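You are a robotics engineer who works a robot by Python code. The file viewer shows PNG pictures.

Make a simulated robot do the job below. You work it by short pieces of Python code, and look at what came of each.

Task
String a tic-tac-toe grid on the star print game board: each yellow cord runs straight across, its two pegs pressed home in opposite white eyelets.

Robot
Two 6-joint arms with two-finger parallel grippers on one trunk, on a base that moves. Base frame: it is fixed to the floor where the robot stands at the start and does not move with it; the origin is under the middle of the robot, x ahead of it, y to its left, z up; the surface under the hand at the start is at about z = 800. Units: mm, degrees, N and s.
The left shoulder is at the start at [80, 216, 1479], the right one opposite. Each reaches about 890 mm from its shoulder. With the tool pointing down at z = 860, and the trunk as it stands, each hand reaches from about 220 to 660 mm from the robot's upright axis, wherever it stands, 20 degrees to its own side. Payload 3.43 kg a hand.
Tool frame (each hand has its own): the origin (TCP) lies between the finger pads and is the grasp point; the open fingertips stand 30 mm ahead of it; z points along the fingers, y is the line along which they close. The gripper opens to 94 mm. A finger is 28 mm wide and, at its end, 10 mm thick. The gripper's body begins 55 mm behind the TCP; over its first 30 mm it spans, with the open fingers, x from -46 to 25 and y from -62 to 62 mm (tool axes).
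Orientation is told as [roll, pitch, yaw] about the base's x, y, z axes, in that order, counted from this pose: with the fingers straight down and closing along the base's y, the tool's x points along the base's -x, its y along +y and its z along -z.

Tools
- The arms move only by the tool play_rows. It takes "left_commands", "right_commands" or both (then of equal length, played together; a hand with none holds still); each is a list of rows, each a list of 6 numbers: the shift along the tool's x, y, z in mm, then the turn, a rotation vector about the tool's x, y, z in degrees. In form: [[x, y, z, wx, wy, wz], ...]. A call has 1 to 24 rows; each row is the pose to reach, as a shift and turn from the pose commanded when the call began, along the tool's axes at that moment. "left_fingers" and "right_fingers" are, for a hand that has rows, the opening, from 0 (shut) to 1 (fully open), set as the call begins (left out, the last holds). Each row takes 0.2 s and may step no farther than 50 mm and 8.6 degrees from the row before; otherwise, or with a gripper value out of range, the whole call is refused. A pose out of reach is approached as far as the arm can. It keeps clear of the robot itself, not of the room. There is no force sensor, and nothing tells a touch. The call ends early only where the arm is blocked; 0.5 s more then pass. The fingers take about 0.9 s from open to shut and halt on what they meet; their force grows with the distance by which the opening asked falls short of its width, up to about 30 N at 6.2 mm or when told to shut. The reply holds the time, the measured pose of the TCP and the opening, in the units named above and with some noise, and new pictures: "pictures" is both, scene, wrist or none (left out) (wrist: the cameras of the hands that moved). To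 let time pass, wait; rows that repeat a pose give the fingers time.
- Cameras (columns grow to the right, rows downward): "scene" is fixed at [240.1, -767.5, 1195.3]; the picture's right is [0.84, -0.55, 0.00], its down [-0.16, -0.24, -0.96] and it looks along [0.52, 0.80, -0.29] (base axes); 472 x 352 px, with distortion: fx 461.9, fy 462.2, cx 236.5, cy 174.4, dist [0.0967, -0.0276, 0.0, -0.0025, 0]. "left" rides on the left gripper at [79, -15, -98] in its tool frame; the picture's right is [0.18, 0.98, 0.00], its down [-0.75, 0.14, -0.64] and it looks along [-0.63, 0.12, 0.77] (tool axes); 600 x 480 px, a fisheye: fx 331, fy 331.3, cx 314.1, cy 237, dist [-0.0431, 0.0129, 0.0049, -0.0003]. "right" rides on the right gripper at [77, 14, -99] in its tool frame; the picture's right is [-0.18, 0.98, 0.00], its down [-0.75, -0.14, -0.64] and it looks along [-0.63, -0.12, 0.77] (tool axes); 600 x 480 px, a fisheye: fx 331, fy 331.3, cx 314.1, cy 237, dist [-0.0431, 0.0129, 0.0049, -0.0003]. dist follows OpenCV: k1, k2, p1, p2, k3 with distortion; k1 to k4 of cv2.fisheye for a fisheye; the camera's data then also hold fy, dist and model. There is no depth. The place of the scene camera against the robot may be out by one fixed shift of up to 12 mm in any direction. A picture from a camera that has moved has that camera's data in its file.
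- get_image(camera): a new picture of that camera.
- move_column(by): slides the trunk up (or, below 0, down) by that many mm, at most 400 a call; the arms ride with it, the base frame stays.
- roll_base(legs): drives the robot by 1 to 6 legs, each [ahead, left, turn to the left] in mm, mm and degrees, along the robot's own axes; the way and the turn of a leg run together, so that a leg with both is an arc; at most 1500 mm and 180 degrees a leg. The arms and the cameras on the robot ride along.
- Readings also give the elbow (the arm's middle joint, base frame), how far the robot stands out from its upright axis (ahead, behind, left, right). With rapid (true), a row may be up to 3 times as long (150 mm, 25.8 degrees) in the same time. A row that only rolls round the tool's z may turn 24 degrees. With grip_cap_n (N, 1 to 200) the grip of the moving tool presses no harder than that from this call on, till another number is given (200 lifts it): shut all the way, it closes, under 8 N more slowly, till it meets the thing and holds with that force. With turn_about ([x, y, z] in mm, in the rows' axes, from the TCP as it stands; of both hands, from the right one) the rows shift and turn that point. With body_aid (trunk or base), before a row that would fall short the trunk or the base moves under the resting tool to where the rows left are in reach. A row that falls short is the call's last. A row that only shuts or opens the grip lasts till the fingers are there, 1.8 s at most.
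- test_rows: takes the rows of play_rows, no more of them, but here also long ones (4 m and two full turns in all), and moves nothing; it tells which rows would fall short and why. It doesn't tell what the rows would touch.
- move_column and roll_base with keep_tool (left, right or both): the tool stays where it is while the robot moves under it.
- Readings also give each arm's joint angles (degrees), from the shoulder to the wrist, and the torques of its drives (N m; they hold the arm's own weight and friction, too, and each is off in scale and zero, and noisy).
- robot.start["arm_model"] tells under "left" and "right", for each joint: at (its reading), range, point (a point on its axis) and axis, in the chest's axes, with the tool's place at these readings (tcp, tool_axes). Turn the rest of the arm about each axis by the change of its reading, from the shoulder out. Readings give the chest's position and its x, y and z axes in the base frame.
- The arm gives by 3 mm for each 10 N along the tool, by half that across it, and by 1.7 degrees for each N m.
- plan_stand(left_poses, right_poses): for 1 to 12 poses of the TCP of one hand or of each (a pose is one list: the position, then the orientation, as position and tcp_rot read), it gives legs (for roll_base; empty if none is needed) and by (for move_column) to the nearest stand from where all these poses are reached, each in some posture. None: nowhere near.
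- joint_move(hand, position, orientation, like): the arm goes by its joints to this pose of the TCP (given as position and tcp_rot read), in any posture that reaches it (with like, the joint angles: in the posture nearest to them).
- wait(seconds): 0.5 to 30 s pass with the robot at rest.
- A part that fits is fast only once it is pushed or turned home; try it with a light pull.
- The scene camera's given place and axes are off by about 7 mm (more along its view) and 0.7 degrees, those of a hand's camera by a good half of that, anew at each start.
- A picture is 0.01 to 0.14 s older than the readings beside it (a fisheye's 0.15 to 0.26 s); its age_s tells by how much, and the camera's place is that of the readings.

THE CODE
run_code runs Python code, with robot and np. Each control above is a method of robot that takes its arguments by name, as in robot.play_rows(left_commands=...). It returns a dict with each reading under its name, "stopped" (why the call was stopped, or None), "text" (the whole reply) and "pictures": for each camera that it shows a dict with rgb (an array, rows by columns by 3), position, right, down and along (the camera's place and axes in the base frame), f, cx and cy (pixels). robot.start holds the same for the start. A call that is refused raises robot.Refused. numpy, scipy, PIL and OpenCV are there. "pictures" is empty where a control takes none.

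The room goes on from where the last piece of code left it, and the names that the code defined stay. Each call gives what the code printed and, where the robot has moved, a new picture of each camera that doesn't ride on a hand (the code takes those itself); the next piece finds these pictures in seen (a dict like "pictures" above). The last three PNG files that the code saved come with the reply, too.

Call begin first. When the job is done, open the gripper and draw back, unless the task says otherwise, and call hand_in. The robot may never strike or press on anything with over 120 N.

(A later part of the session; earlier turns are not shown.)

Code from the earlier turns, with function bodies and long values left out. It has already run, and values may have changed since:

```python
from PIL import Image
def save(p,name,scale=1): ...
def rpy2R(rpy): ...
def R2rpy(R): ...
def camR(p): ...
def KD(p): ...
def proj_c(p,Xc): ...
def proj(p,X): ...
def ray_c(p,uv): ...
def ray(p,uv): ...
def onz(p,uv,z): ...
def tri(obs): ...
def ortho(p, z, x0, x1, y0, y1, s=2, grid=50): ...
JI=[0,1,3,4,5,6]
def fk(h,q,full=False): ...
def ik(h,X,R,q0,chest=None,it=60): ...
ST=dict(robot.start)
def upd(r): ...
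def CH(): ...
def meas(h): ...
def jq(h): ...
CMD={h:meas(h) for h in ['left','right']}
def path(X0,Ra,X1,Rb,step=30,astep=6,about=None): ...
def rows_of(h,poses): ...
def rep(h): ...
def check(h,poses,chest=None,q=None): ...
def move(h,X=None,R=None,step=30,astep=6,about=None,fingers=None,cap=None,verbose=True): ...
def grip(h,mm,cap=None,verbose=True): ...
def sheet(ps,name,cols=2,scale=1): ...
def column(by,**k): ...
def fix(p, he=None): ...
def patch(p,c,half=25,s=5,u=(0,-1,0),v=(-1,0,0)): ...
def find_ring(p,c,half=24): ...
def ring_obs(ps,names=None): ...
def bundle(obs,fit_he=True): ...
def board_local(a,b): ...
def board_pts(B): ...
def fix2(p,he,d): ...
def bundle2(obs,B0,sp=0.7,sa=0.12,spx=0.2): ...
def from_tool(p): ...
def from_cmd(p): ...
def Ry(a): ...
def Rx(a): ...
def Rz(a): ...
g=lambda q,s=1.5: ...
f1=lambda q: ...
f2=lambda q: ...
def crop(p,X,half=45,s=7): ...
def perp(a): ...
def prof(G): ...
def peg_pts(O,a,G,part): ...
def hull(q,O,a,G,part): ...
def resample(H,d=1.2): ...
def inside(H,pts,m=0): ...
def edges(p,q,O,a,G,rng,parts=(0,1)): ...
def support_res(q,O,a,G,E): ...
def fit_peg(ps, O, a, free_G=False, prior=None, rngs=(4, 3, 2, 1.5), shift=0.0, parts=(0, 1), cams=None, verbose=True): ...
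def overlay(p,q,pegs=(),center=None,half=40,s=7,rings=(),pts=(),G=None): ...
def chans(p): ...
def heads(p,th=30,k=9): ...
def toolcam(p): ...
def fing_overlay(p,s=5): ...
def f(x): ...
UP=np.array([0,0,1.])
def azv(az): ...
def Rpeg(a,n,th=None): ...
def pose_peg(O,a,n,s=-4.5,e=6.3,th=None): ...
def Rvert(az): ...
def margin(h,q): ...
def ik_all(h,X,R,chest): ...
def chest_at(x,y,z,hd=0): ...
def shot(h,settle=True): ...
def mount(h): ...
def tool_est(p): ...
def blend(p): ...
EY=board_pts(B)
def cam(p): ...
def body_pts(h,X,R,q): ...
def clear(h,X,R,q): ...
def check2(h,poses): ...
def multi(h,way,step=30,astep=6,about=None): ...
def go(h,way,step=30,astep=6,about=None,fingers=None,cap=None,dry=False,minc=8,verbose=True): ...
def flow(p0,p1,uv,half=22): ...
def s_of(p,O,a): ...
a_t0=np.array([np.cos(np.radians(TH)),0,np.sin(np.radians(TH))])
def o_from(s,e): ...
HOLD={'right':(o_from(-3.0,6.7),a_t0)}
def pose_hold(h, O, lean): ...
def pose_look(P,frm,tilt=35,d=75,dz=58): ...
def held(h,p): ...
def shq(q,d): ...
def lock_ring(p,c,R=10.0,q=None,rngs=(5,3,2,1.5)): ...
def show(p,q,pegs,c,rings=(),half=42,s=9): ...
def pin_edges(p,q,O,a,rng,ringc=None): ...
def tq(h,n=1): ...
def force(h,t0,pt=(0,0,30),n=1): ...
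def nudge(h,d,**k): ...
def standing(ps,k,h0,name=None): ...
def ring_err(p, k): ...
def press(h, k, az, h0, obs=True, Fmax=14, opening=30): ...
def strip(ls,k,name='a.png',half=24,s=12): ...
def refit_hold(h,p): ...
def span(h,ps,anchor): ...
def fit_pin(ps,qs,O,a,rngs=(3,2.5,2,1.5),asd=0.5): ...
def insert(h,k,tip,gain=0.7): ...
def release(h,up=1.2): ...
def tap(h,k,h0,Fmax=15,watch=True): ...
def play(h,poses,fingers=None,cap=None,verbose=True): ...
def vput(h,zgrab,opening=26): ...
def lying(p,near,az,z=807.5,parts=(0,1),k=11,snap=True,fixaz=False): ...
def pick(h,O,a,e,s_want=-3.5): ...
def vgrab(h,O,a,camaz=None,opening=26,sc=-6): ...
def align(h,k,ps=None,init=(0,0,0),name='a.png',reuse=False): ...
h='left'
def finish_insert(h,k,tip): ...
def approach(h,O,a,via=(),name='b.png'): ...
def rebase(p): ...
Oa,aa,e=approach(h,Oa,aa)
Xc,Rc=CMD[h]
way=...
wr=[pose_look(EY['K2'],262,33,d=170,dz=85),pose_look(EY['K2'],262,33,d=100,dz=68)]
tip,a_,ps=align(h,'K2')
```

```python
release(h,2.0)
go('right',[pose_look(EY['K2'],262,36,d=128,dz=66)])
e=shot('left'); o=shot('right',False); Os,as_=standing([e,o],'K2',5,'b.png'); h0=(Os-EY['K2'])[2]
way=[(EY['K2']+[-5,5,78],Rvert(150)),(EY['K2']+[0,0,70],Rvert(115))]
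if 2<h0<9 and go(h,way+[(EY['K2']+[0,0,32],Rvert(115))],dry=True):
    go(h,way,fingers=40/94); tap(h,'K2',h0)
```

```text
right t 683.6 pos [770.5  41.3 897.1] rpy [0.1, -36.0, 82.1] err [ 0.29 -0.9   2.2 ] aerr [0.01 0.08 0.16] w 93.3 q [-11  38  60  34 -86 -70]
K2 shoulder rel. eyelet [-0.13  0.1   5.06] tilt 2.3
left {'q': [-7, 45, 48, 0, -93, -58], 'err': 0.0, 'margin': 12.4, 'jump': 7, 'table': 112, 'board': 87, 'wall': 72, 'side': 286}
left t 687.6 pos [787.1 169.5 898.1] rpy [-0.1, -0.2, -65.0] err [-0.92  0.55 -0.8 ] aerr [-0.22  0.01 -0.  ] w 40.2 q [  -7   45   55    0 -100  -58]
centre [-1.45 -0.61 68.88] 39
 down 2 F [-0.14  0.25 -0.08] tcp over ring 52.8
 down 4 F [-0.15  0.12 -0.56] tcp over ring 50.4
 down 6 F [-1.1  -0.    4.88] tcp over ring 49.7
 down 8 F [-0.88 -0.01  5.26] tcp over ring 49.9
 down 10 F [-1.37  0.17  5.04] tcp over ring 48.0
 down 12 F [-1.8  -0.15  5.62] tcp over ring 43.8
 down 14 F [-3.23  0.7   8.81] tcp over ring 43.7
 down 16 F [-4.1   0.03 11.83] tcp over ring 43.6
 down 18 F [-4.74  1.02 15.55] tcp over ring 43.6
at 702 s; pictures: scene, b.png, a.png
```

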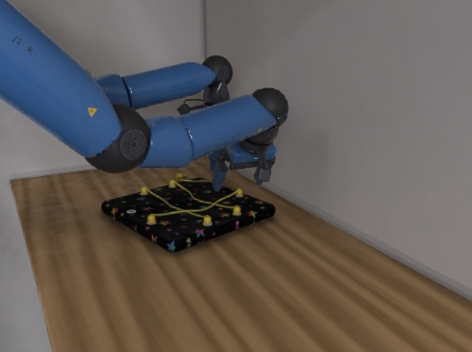

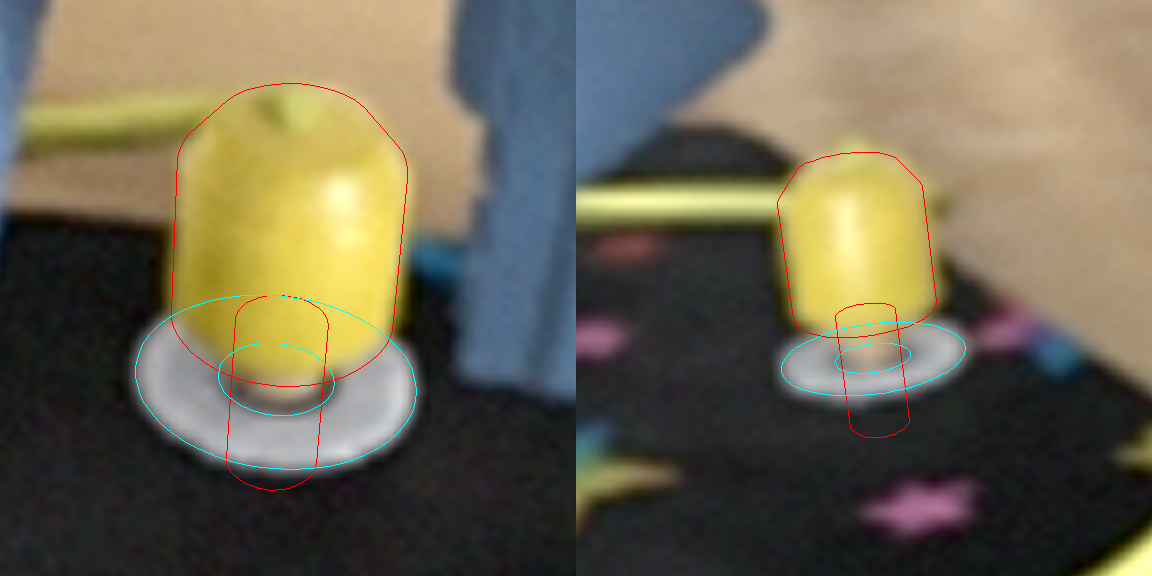

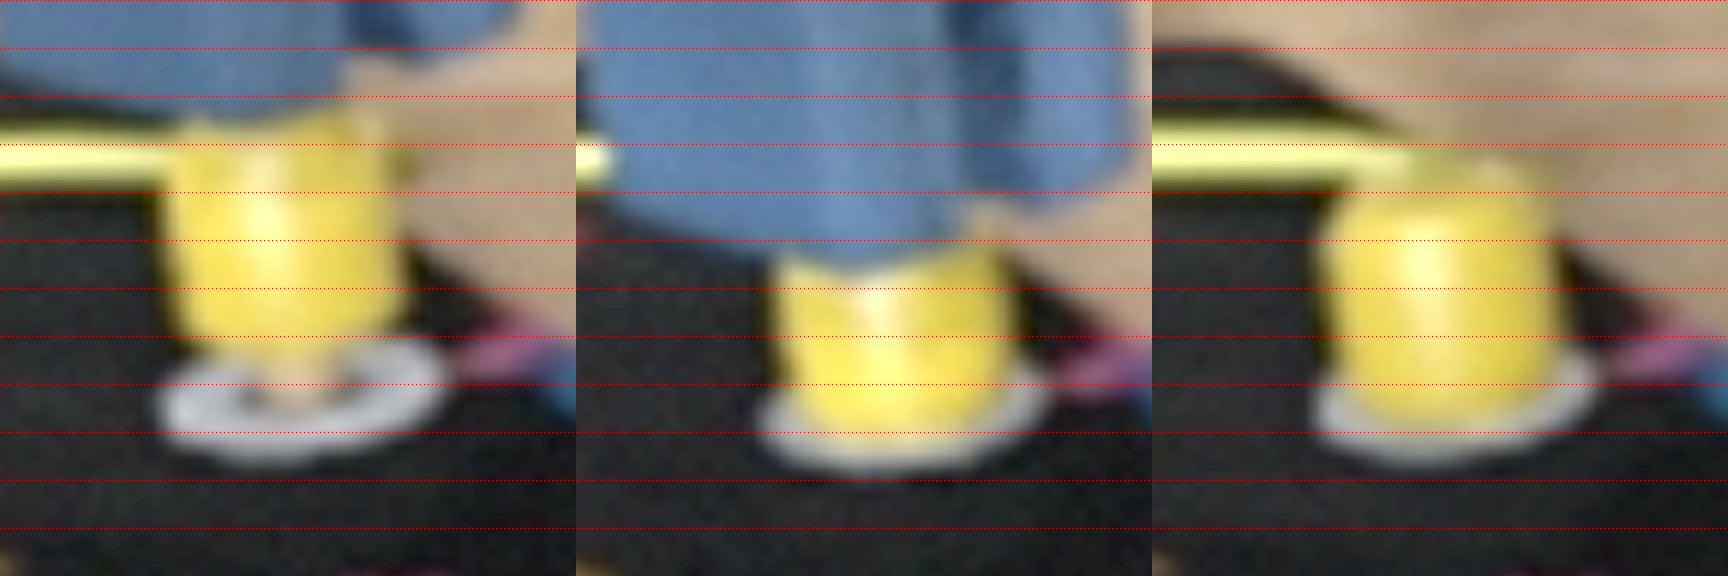

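```python
go('right',[(np.array([690,-100,925.]),rpy2R([0,-33,70]))])
go(h,[(np.array([775,280,915.]),Ry(-5)@Rvert(150)),(np.array([778,350,885.]),Ry(-3)@Rvert(167))],fingers=80/94); e=shot(h); save(e,'a.png',1.5)
print([(np.round(x[0]).tolist(),onz(cam(e),x[0],807.5).round(1).tolist()) for x in heads(e)])
Oa,aa,aza=lying(e,[776,359],-13)
Image.fromarray(overlay(e,cam(e),[(Oa,aa)],half=50,s=6)).save('b.png')
for az in (22,28):
    X,R=pose_peg([786,385,807.5],azv(az),UP); s=ik_all('left',X,R,CH()); print(az,[(np.round(q[JI]).astype(int).tolist(),int(margin('left',q))) for q in s[:3]],clear('left',X,R,s[0]))
```

```text
right t 703.3 pos [ 689.9 -100.6  924.2] rpy [-0.2, -32.9, 70.3] err [-0.1 -0.6 -0.8] aerr [-0.15 -0.12  0.19] w 93.3 q [   2   20   96   32 -103  -61]
left t 705.7 pos [775.7 349.1 883.4] rpy [0.4, -3.0, -13.0] err [-2.3 -0.9 -1.6] aerr [-0.29 -0.01  0.  ] w 79.9 q [ 10  41  60   1 -98 -23]
[([72.0, 44.0], [695.8, 212.7, 807.5]), ([340.0, 132.0], [777.6, 366.2, 807.5]), ([127.0, 129.0], [760.7, 236.2, 807.5]), ([50.0, 200.0], [805.7, 131.7, 807.5]), ([5.0, 221.0], [820.7, 39.3, 807.5])]
lying O [785.11 364.72 807.5 ] az -13.0
22 [([9, 8, 82, -23, -31, -154], 18), ([9, 8, 82, 157, 31, 26], 6)] {'table': np.float64(12.61602408392207), 'board': np.float64(18.14250605836127), 'wall': np.float64(198.95929946711158), 'side': np.float64(144.655354975389)}
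28 [([6, 9, 80, -35, -35, -139], 32), ([6, 9, 80, 145, 35, 41], 19)] {'table': np.float64(12.61602408392207), 'board': np.float64(8.31159858063994), 'wall': np.float64(189.94576541426875), 'side': np.float64(153.75140168608306)}
at 706 s; pictures: scene, a.png, b.png
```

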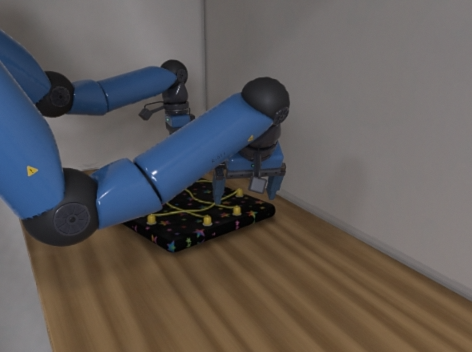

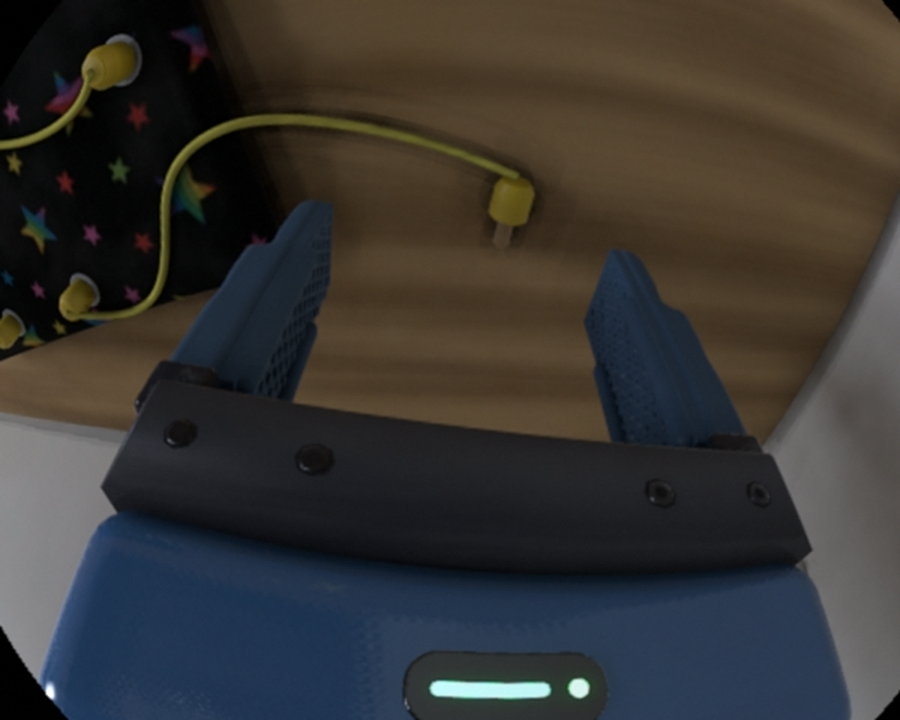

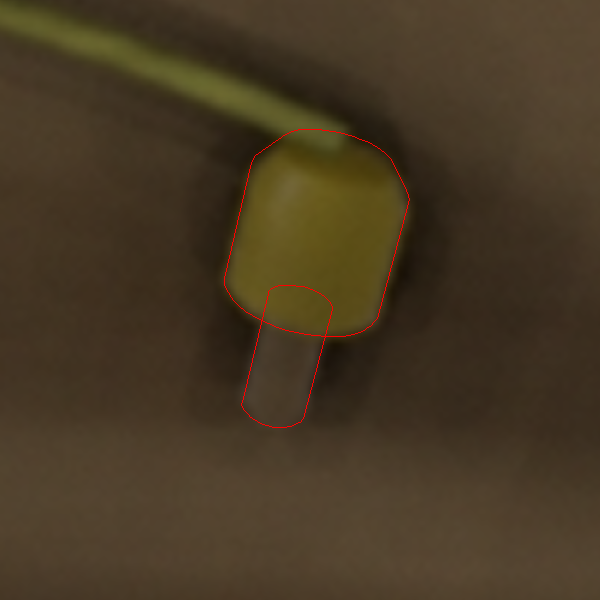

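```python
zg,p=vgrab(h,Oa,aa,camaz=167,sc=2); nudge(h,[0,0,6])
way=[(np.array([788,398,zg+6]),Rvert(203))]
if go(h,way,dry=True) and 11<ST['left_width']<16:
    go(h,way,step=12); vput(h,zg); go(h,[(np.array([780,390,885.]),Ry(-3)@Rvert(200))],fingers=80/94); e=shot(h); save(e,'a.png',1.5)
    print([(np.round(x[0]).tolist(),onz(cam(e),x[0],807.5).round(1).tolist()) for x in heads(e)])
    Oa,aa,aza=lying(e,[778,394],23); Image.fromarray(overlay(e,cam(e),[(Oa,aa)],half=50,s=6)).save('b.png')
    X,R=pose_peg(Oa,aa,UP)
    via=[(np.array([760,370,915.]),Ry(-20)@Rvert(130)),(np.array([755,375,915.]),Ry(-35)@Rvert(65))]
    go(h,via+[(X+[0,0,55],R),(X,R)],dry=True)
```

```text
lying O [785.6  365.35 807.5 ] az -13.0
move [  1.53   0.45 -18.95]
F [ 0.05  0.41 -0.62] tip over table 1.5
width 13.8
left {'q': [15, 51, 33, 0, -84, 8], 'err': 0.0, 'margin': 21.4, 'jump': 5, 'table': 94, 'board': 77, 'wall': 99, 'side': 81}
left t 714.2 pos [786.4 397.4 836.8] rpy [-0.1, 0.2, 23.0] err [-1.6  -0.6  -2.25] aerr [-0.17  0.15  0.  ] w 13.8 q [ 14  50  35   0 -85   8]
left t 717.7 pos [775.9 388.  883.5] rpy [-0.9, -2.7, 20.3] err [-4.1 -2.  -1.5] aerr [0.08 0.16 0.28] w 80.4 q [ 14  43  56   0 -96   6]
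[([96.0, 4.0], [758.3, 237.0, 807.5]), ([322.0, 133.0], [775.1, 393.9, 807.5])]
lying O [782.2  397.48 807.5 ] az 23.1
left {'q': [10, 8, 81, -23, -30, -154], 'err': 0.0, 'margin': 12.3, 'jump': 6, 'table': 13, 'board': 28, 'wall': 118, 'side': 80}
at 718 s; pictures: scene, a.png, b.png
```

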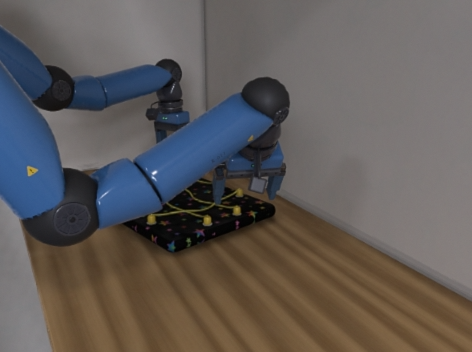

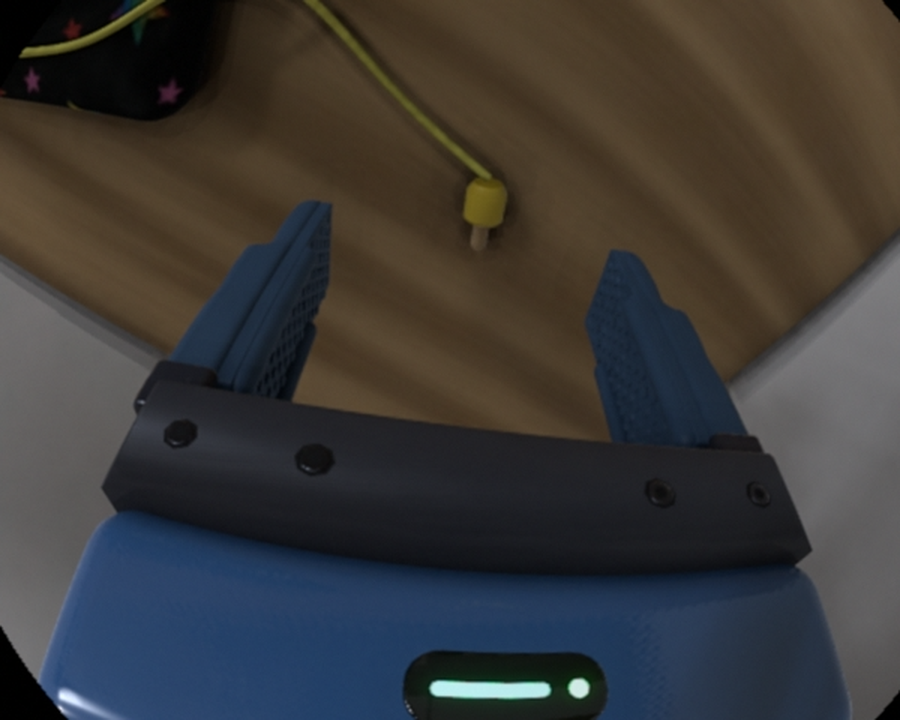

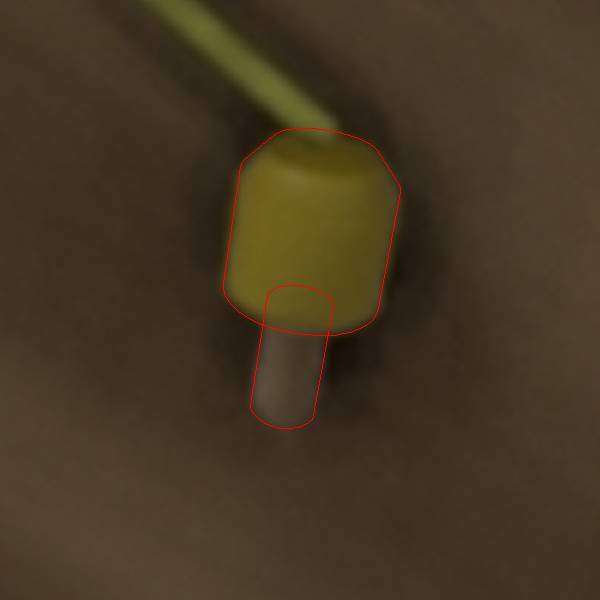

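```python
Oa,aa,e=approach(h,Oa,aa,via=via); pick(h,Oa,aa,e,s_want=-4.5)
HOLD[h]=(HOLD[h][0]-0.3*a_t0+[0,0.4,0],a_t0)
Xc,Rc=CMD[h]
way=[(Xc+[0,-10,30],Rc),pose_hold(h,[755,320,895],115),pose_hold(h,[735,230,910],155),pose_hold(h,[700,175,900],178)]
print(go(h,way,dry=True,about=HOLD[h][0]),span(h,multi(h,way,about=HOLD[h][0]),'K2'))
```

```text
left {'q': [10, 8, 81, -23, -30, -154], 'err': 0.0, 'margin': 12.3, 'jump': 6, 'table': 13, 'board': 28, 'wall': 118, 'side': 80}
left t 725.8 pos [756.4 387.1 880.6] rpy [-0.4, 62.0, -157.1] err [-0.66  0.33 -1.81] aerr [0.17 0.07 0.19] w 26.6 q [  10    8   92  -19  -40 -159]
left t 726.8 pos [754.5 385.8 841.3] rpy [-0.2, 62.0, -156.9] err [-2.56 -0.97 -0.11] aerr [0.09 0.04 0.21] w 26.6 q [  10    8   85  -22  -33 -155]
lying O [782.28 396.99 807.5 ] az 23.1
lying O [782.27 396.99 807.5 ] az 23.1
lying O [782.98 396.44 807.5 ] az 23.1
correct [-0.56 -1.13 -0.  ]
  Fz 0.0 corner 2.4
  Fz -0.7 corner 0.2
  Fz 1.7 corner -0.2
width 13.7
left {'q': [-9, 12, 110, -4, -95, 6], 'err': 0.0, 'margin': 11.1, 'jump': 8, 'table': 53, 'board': 39, 'wall': 143, 'side': 78}
True 215.97789434652353
at 738 s; pictures: scene, b.png, a.png
```

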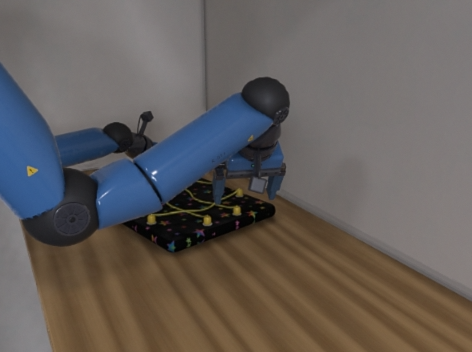

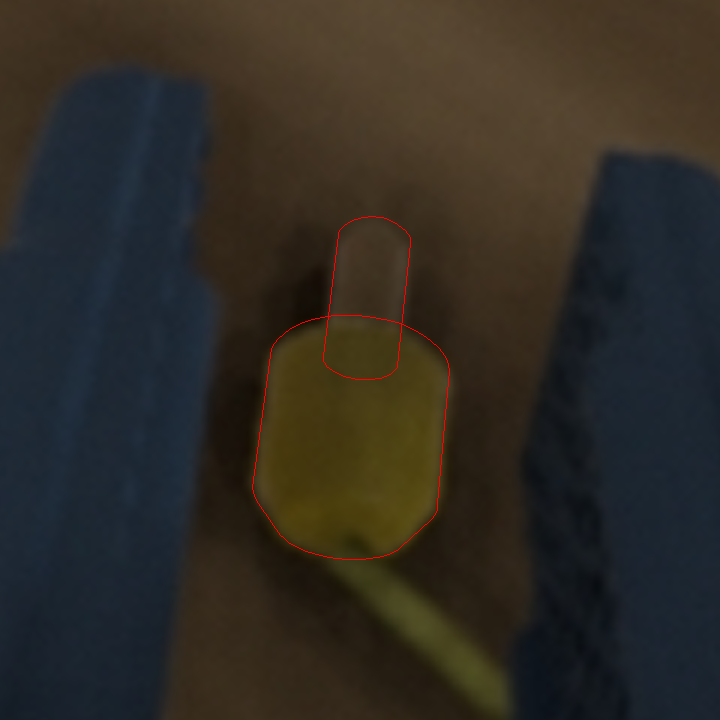

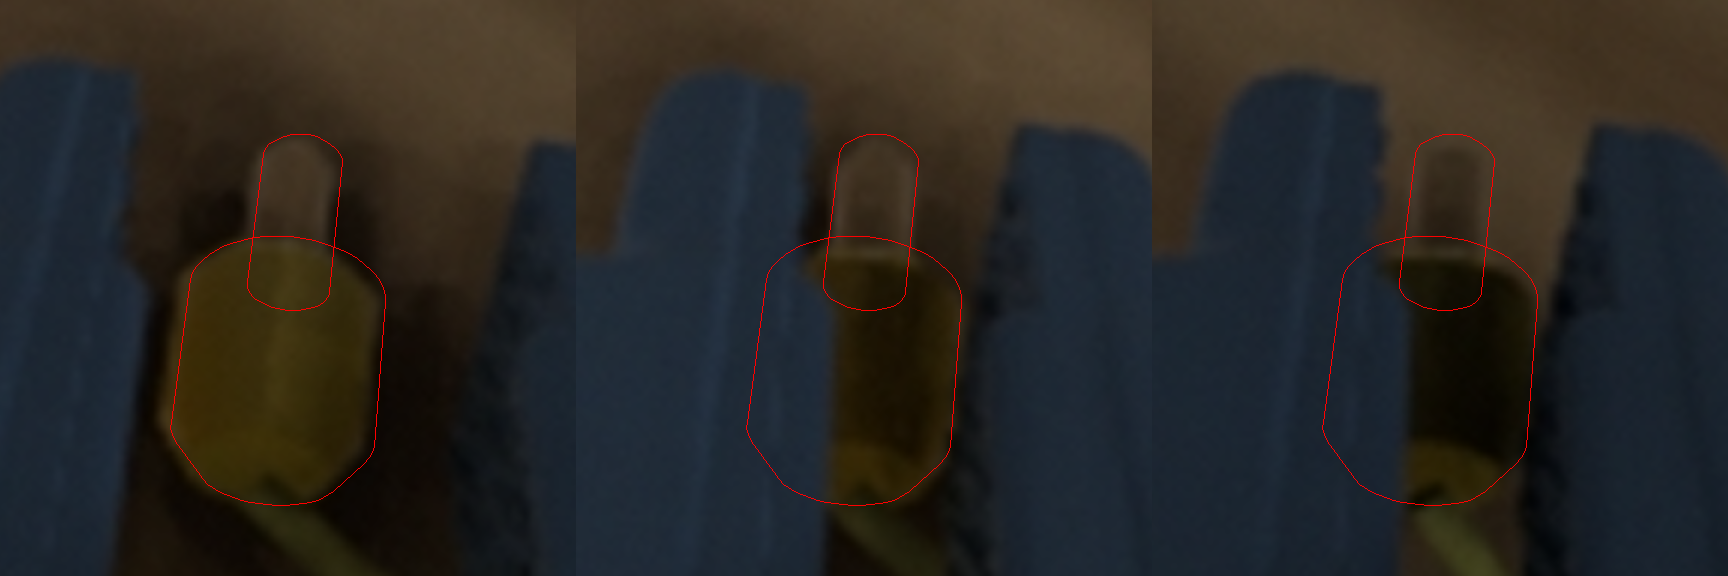

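```python
HOLD[h]=(HOLD[h][0]-0.3*a_t0,a_t0)
way=[(Xc+[0,-10,30],Rc),pose_hold(h,[760,325,895],115),pose_hold(h,[755,255,905],150)]
go(h,way,about=HOLD[h][0],step=20); column(85)
way=[pose_hold(h,[715,175,985],180),pose_hold(h,[640,148,945],187),pose_hold(h,EY['F2']+[25,4,45],189)]
print(span(h,multi(h,way,about=HOLD[h][0]),'K2'))
go(h,way,about=HOLD[h][0],step=20); e=shot(h); rebase(e)
wr=[pose_look(EY['F2'],288,33,d=180,dz=90),pose_look(EY['F2'],288,33,d=100,dz=66)]
if go('right',wr,dry=True): go('right',wr)
o=shot('right'); sheet([np.ascontiguousarray(x['rgb'][::-1,::-1]) for x in (e,o)],'a.png',scale=1.5)
```

```text
left t 744.6 pos [736.3 263.3 930.3] rpy [-0.2, -28.2, -29.7] err [-1.69 -1.06 -1.69] aerr [-0.25 -0.09  0.21] w 13.7 q [  8  22  97  17 -96 -33]
None [112.7, 28.6, 1398.5] [736.0, 262.8, 1015.6] [690.3, -99.3, 1010.7] [359.8, 268.4, 1080.7] [353.8, -191.6, 1072.8] [655.0, 387.0, 336.0, 337.0]
left t 746.1 pos [ 736.   262.8 1015.6] rpy [-0.2, -28.0, -29.8] err [-1.99 -1.56 -1.39] aerr [-0.15  0.09  0.11] w 13.7 q [  8  22  97  17 -96 -33]
right t 746.1 pos [ 690.3  -99.3 1010.7] rpy [-0.2, -32.9, 70.3] err [0.3 0.7 0.7] aerr [-0.15 -0.12  0.19] w 93.3 q [   2   20   96   32 -103  -61]
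219.24558201053438
left t 750.0 pos [555.  131.1 902.1] rpy [-0.1, -28.0, 9.2] err [-1.96 -0.3   1.21] aerr [-0.09 -0.01  0.15] w 13.7 q [-26  -9 114 -16 -82  34]
left rebase [-2.31  0.08  0.96]
right {'q': [-15, 14, 85, 33, -99, -87], 'err': 0.0, 'margin': 7.8, 'jump': 5, 'table': 109, 'board': 86, 'wall': 173, 'side': 506}
right t 752.9 pos [580.5  34.  894.6] rpy [-0.1, -32.9, 108.0] err [-1.47 -1.72 -0.3 ] aerr [-0.07 -0.11 -0.05] w 93.3 q [-15  13  86  33 -99 -88]
at 753 s; pictures: scene, a.png
```

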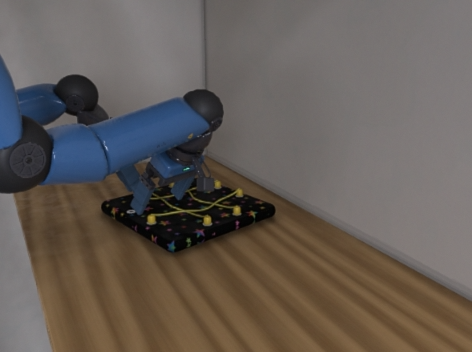

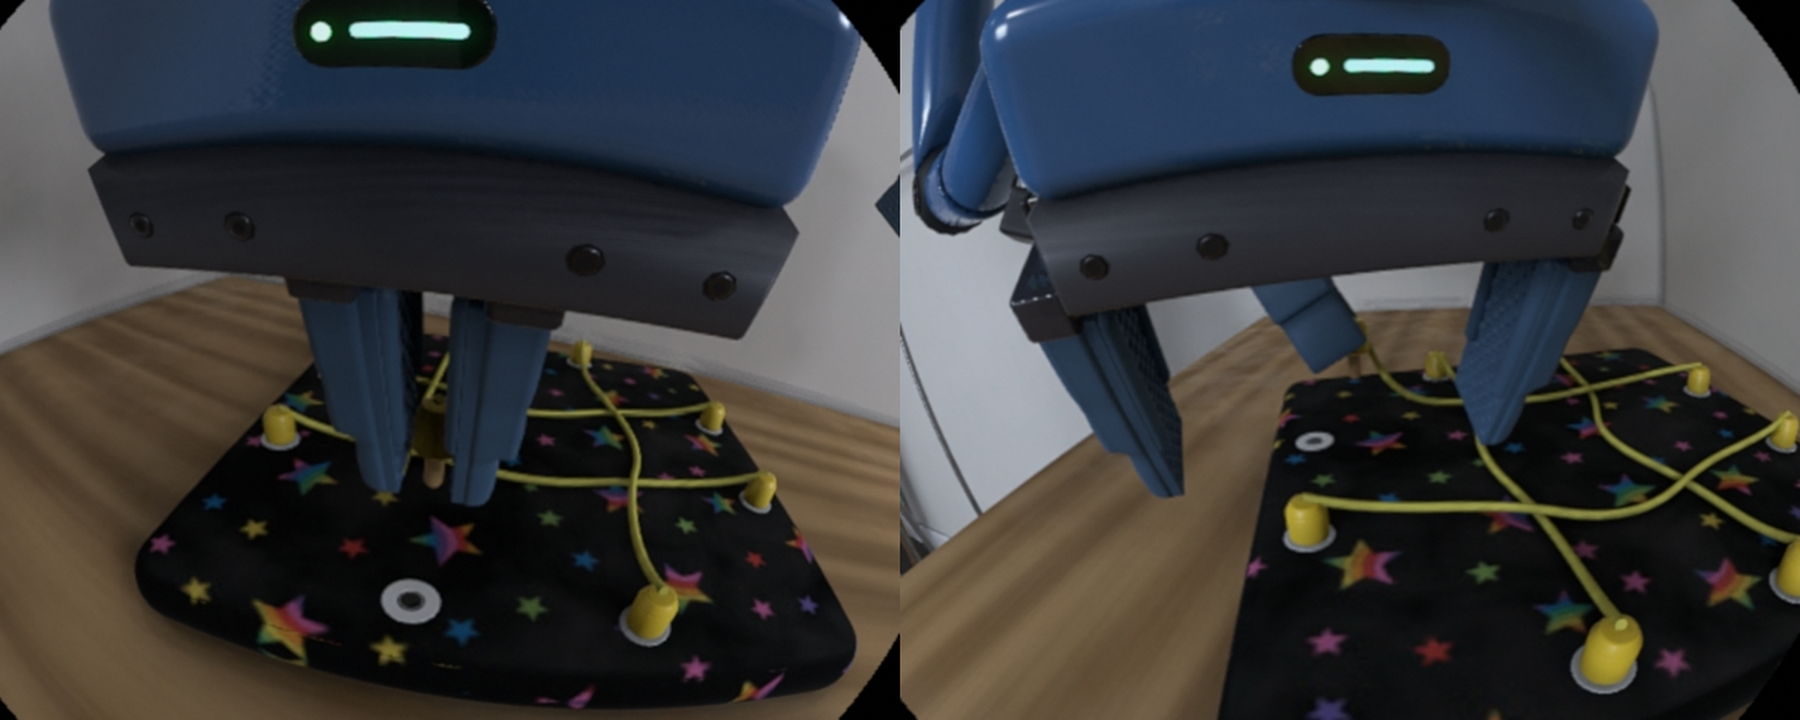

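```python
go(h,[pose_hold(h,EY['F2']+[0,0,19.5],189)],step=6); tip,a_,ps=align(h,'F2')
```

```text
left t 755.1 pos [531.4 126.5 874.3] rpy [0.0, -27.9, 9.2] err [-0.56 -0.9  -1.09] aerr [-0.02  0.1   0.2 ] w 13.7 q [-29 -12 112 -17 -78  38]
 ring shift [ 3.05 -1.29] 44
 ring shift [ 0.01 -0.24] 66
tip rel. eyelet [-0.8  -0.6   5.27] tilt 0.1 model tip [-1.26 -0.76  4.97]
at 756 s; pictures: scene, a.png
```

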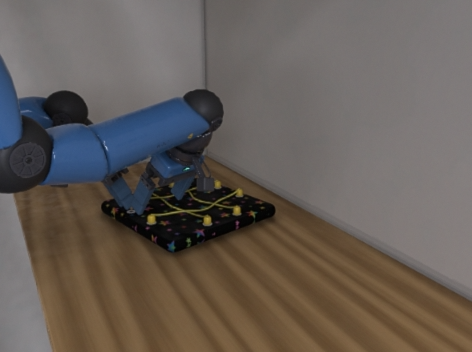

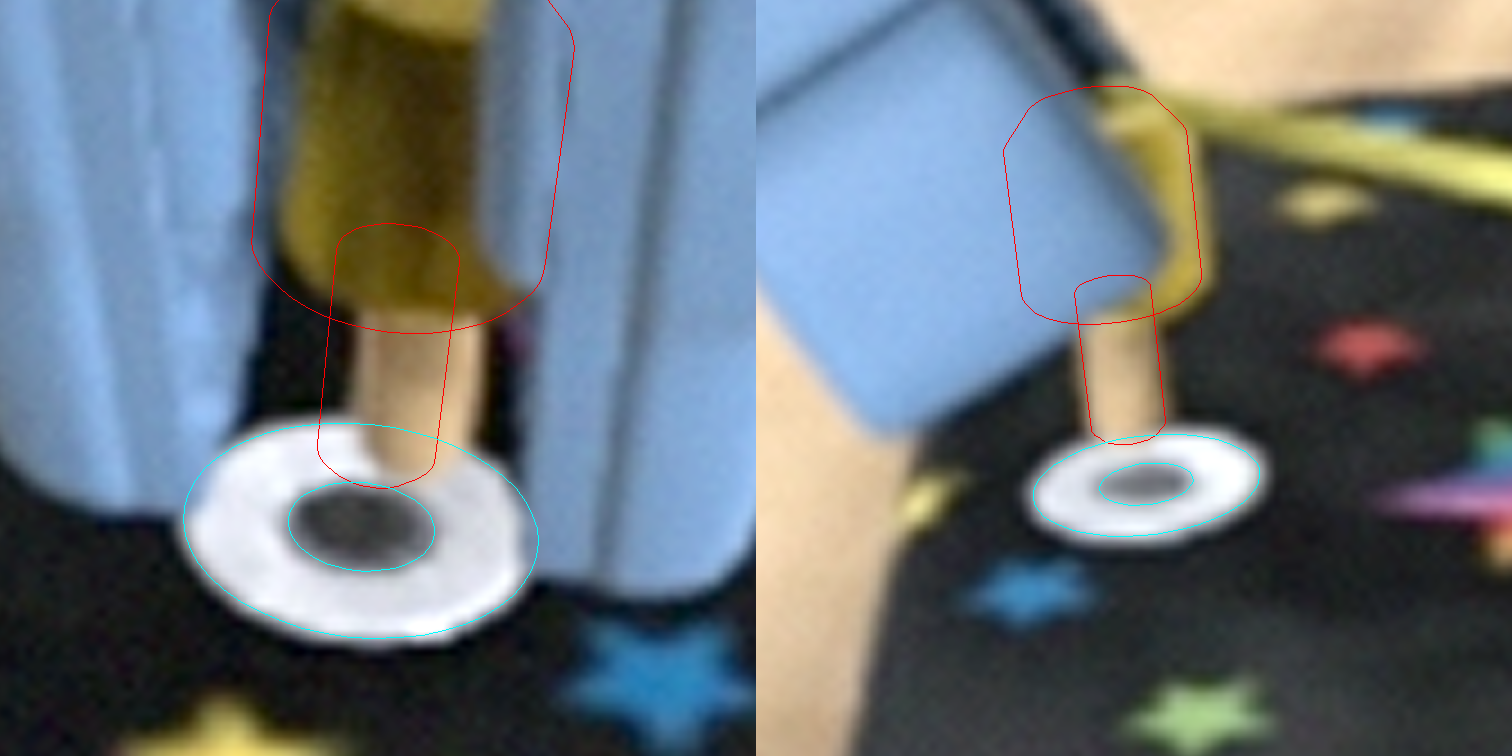

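```python
tip,a_,ps=align(h,'F2',ps,init=(0.6,-2.0,0.8))
```

```text
ring shift [ 3.05 -1.29] 44
 ring shift [ 0.01 -0.24] 66
tip rel. eyelet [-0.35 -2.22  6.42] tilt 0.1 model tip [-1.26 -0.76  4.97]
at 756 s; pictures: a.png
```

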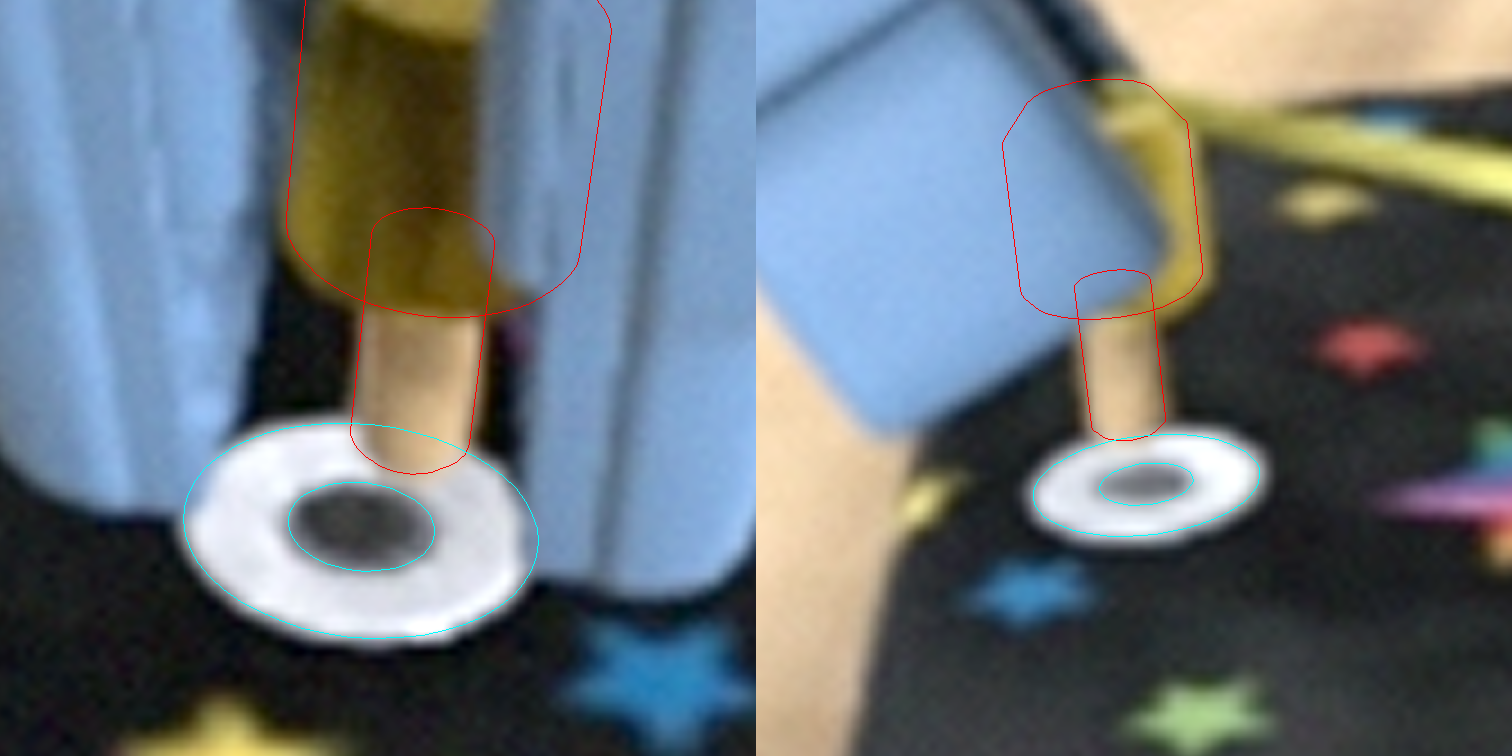

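```python
finish_insert(h,'F2',tip)
```

```text
ring shift [ 2.7  -3.34] 42
 ring shift [-0.03 -0.26] 63
 depth change 0.2
tip rel. eyelet [-0.53  0.89  2.8 ] tilt 0.2 model tip [-2.06  1.9   0.67]
tip z (asked) 0.9 F [-0.06  0.08  0.02]
tip z (asked) -0.6 F [-0.78  0.04  0.94]
tip z (asked) -2.1 F [-0.79  0.85  0.12]
tip z (asked) -3.6 F [-3.12  1.22  1.84]
tip z (asked) -5.1 F [-3.42  3.13  3.68]
tip z (asked) -6.6 F [-1.73  1.07  2.53]
tip z (asked) -8.1 F [-3.95  1.35  5.44]
tip z (asked) -9.6 F [-3.71  1.81  5.85]
tip z (asked) -11.1 F [-5.61  2.16 11.32]
at 767 s; pictures: scene, b.png, a.png
```

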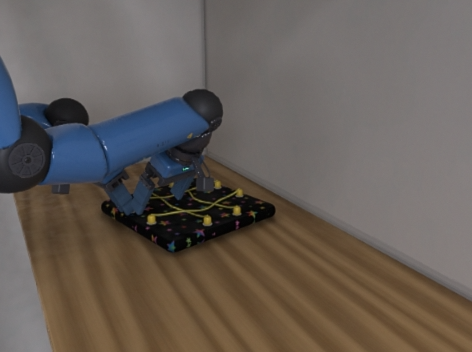

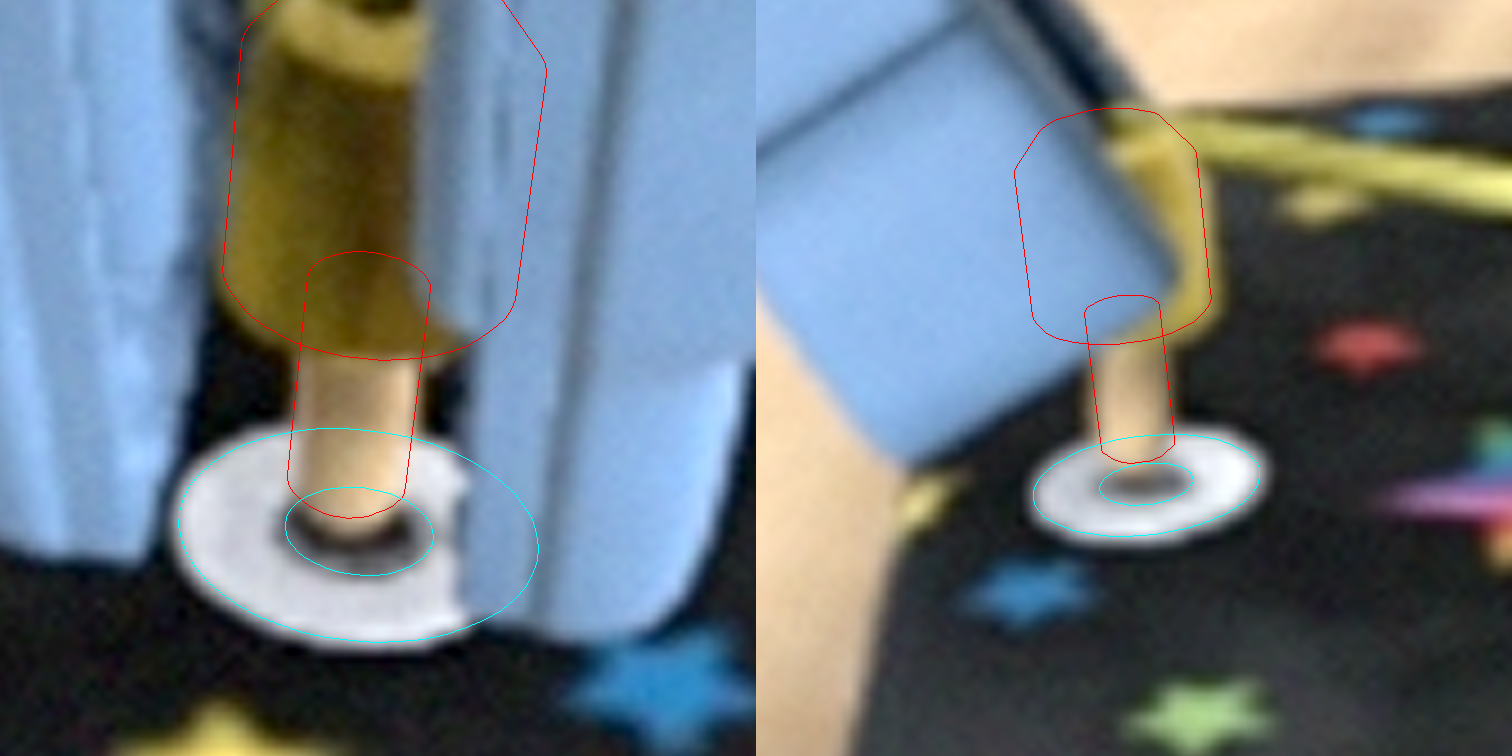

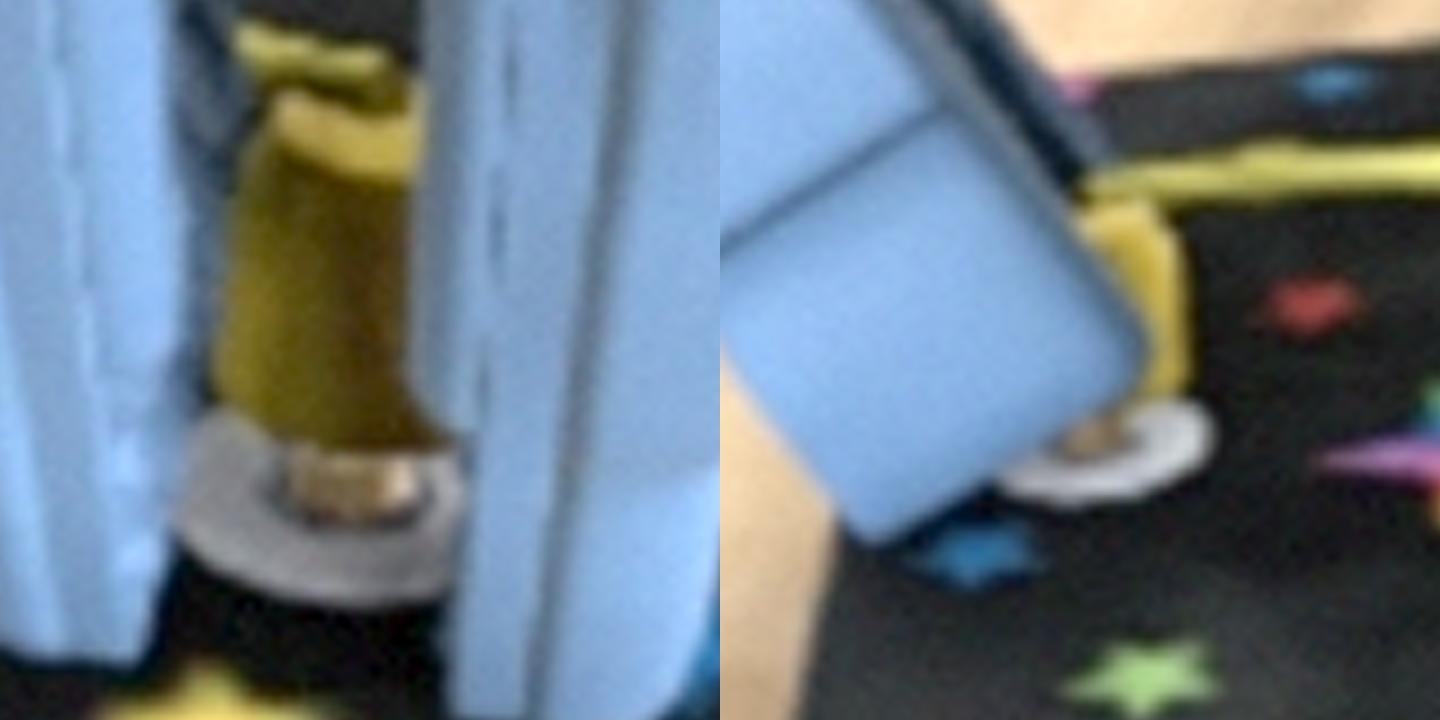

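```python
release(h,2.8)
go('right',[pose_look(EY['F2'],288,36,d=135,dz=66)])
e=shot('left'); o=shot('right',False); Os,as_=standing([e,o],'F2',6,'b.png'); h0=(Os-EY['F2'])[2]
way=[(EY['F2']+[-3,0,74],Ry(-6)@Rvert(189)),(EY['F2']+[0,0,68],Rvert(189))]
if 2<h0<9 and go(h,way+[(EY['F2']+[0,0,32],Rvert(189))],dry=True):
    go(h,way,fingers=40/94); tap(h,'F2',h0)
```

```text
right t 770.3 pos [592.6   0.5 896.3] rpy [-0.1, -36.0, 108.0] err [-0.19 -1.94  1.4 ] aerr [ 0.03 -0.08 -0.06] w 93.3 q [  -9   14   83   36 -101  -93]
F2 shoulder rel. eyelet [ 0.55 -0.06  5.81] tilt 1.3
left {'q': [-18, 4, 98, 0, -101, 27], 'err': 0.0, 'margin': 7.4, 'jump': 6, 'table': 116, 'board': 87, 'wall': 322, 'side': 267}
left t 772.2 pos [549.6 130.8 895. ] rpy [0.1, -0.2, 8.8] err [-1.47 -0.03 -1.9 ] aerr [ 0.13 -0.18 -0.2 ] w 40.3 q [ -18    4  103    0 -107   27]
centre [ 0.3  -1.6  66.46] 45
 down 2 F [ 0.08 -0.23 -0.03] tcp over ring 52.7
 down 4 F [-0.04 -0.04 -0.15] tcp over ring 51.3
 down 6 F [ 0.21 -0.18  3.66] tcp over ring 50.1
 down 8 F [-0.16  0.42  7.29] tcp over ring 50.9
 down 10 F [-0.82  0.41  6.06] tcp over ring 47.7
 down 12 F [-1.44  0.81  7.19] tcp over ring 45.8
 down 14 F [-1.54  0.36 11.  ] tcp over ring 44.6
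 down 16 F [-2.75  1.14 14.69] tcp over ring 44.5
 down 18 F [-2.68 -0.79 17.85] tcp over ring 44.4
at 786 s; pictures: scene, b.png, a.png
```

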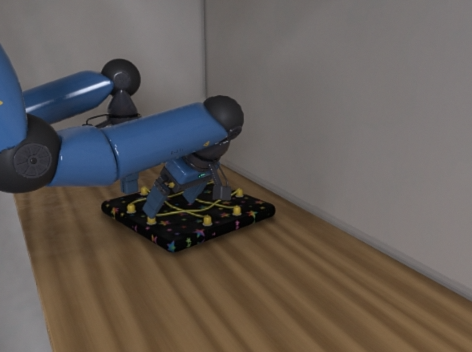

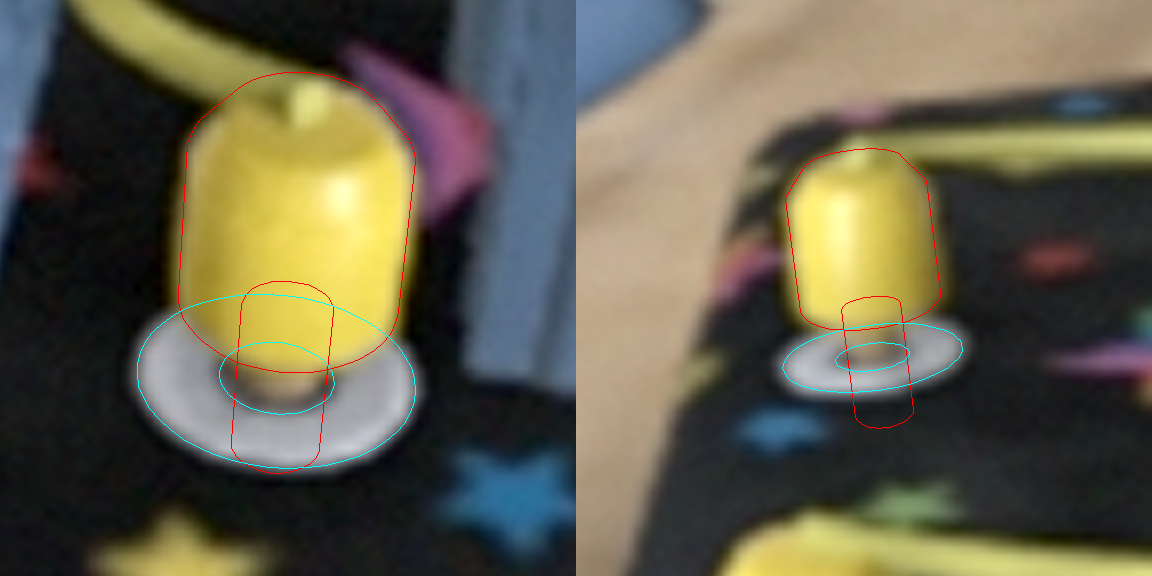

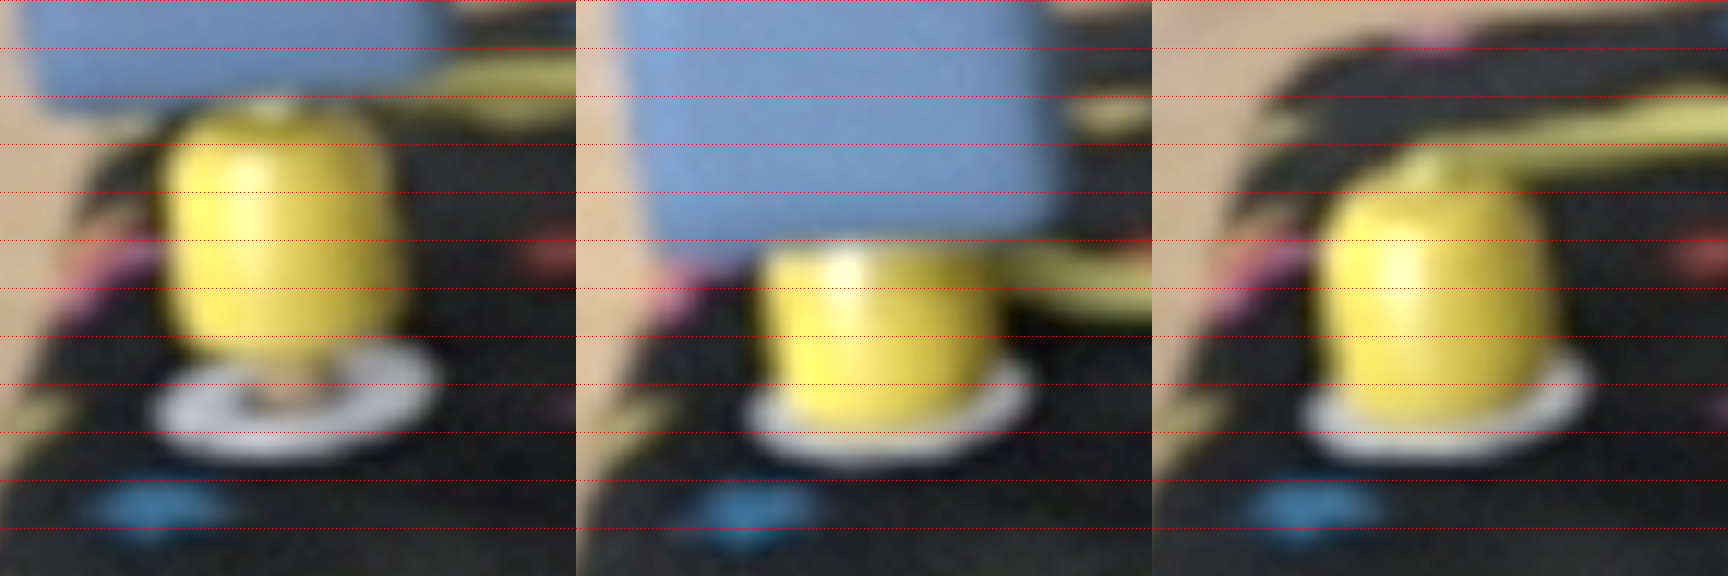

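```python
go('right',[(np.array([600,-170,960.]),rpy2R([0,-30,60]))])
go(h,[(np.array([560,115,930.]),rpy2R([0,-12,9])),(np.array([665,110,1010.]),rpy2R([0,-8,9]))],fingers=1); o1=shot(h)
go(h,[(np.array([620,105,965.]),rpy2R([0,-5,9]))]); o2=shot(h)
O_=lambda p:(255*(ortho(cam(p),834,510,840,-50,270,2.6)/255)**0.7).astype(np.uint8)
sheet([O_(o1),O_(o2)],'a.png')
```

```text
right t 788.6 pos [ 600.2 -167.8  962.8] rpy [-0.2, -30.1, 59.9] err [0.2 2.2 2.8] aerr [-0.  -0.2 -0.2] w 93.3 q [  11    4  111   29 -102  -62]
left t 790.5 pos [ 665.8  109.1 1010.6] rpy [0.0, -7.7, 9.0] err [ 0.8 -0.9  0.6] aerr [-0.05  0.3  -0.  ] w 93.8 q [ -17   23   98   -4 -114   25]
left t 792.7 pos [620.7 103.4 964.3] rpy [-0.1, -5.3, 9.1] err [ 0.7 -1.6 -0.7] aerr [-0.05 -0.31  0.09] w 93.8 q [ -19   16  101   -3 -112   27]
at 793 s; pictures: scene, a.png
```

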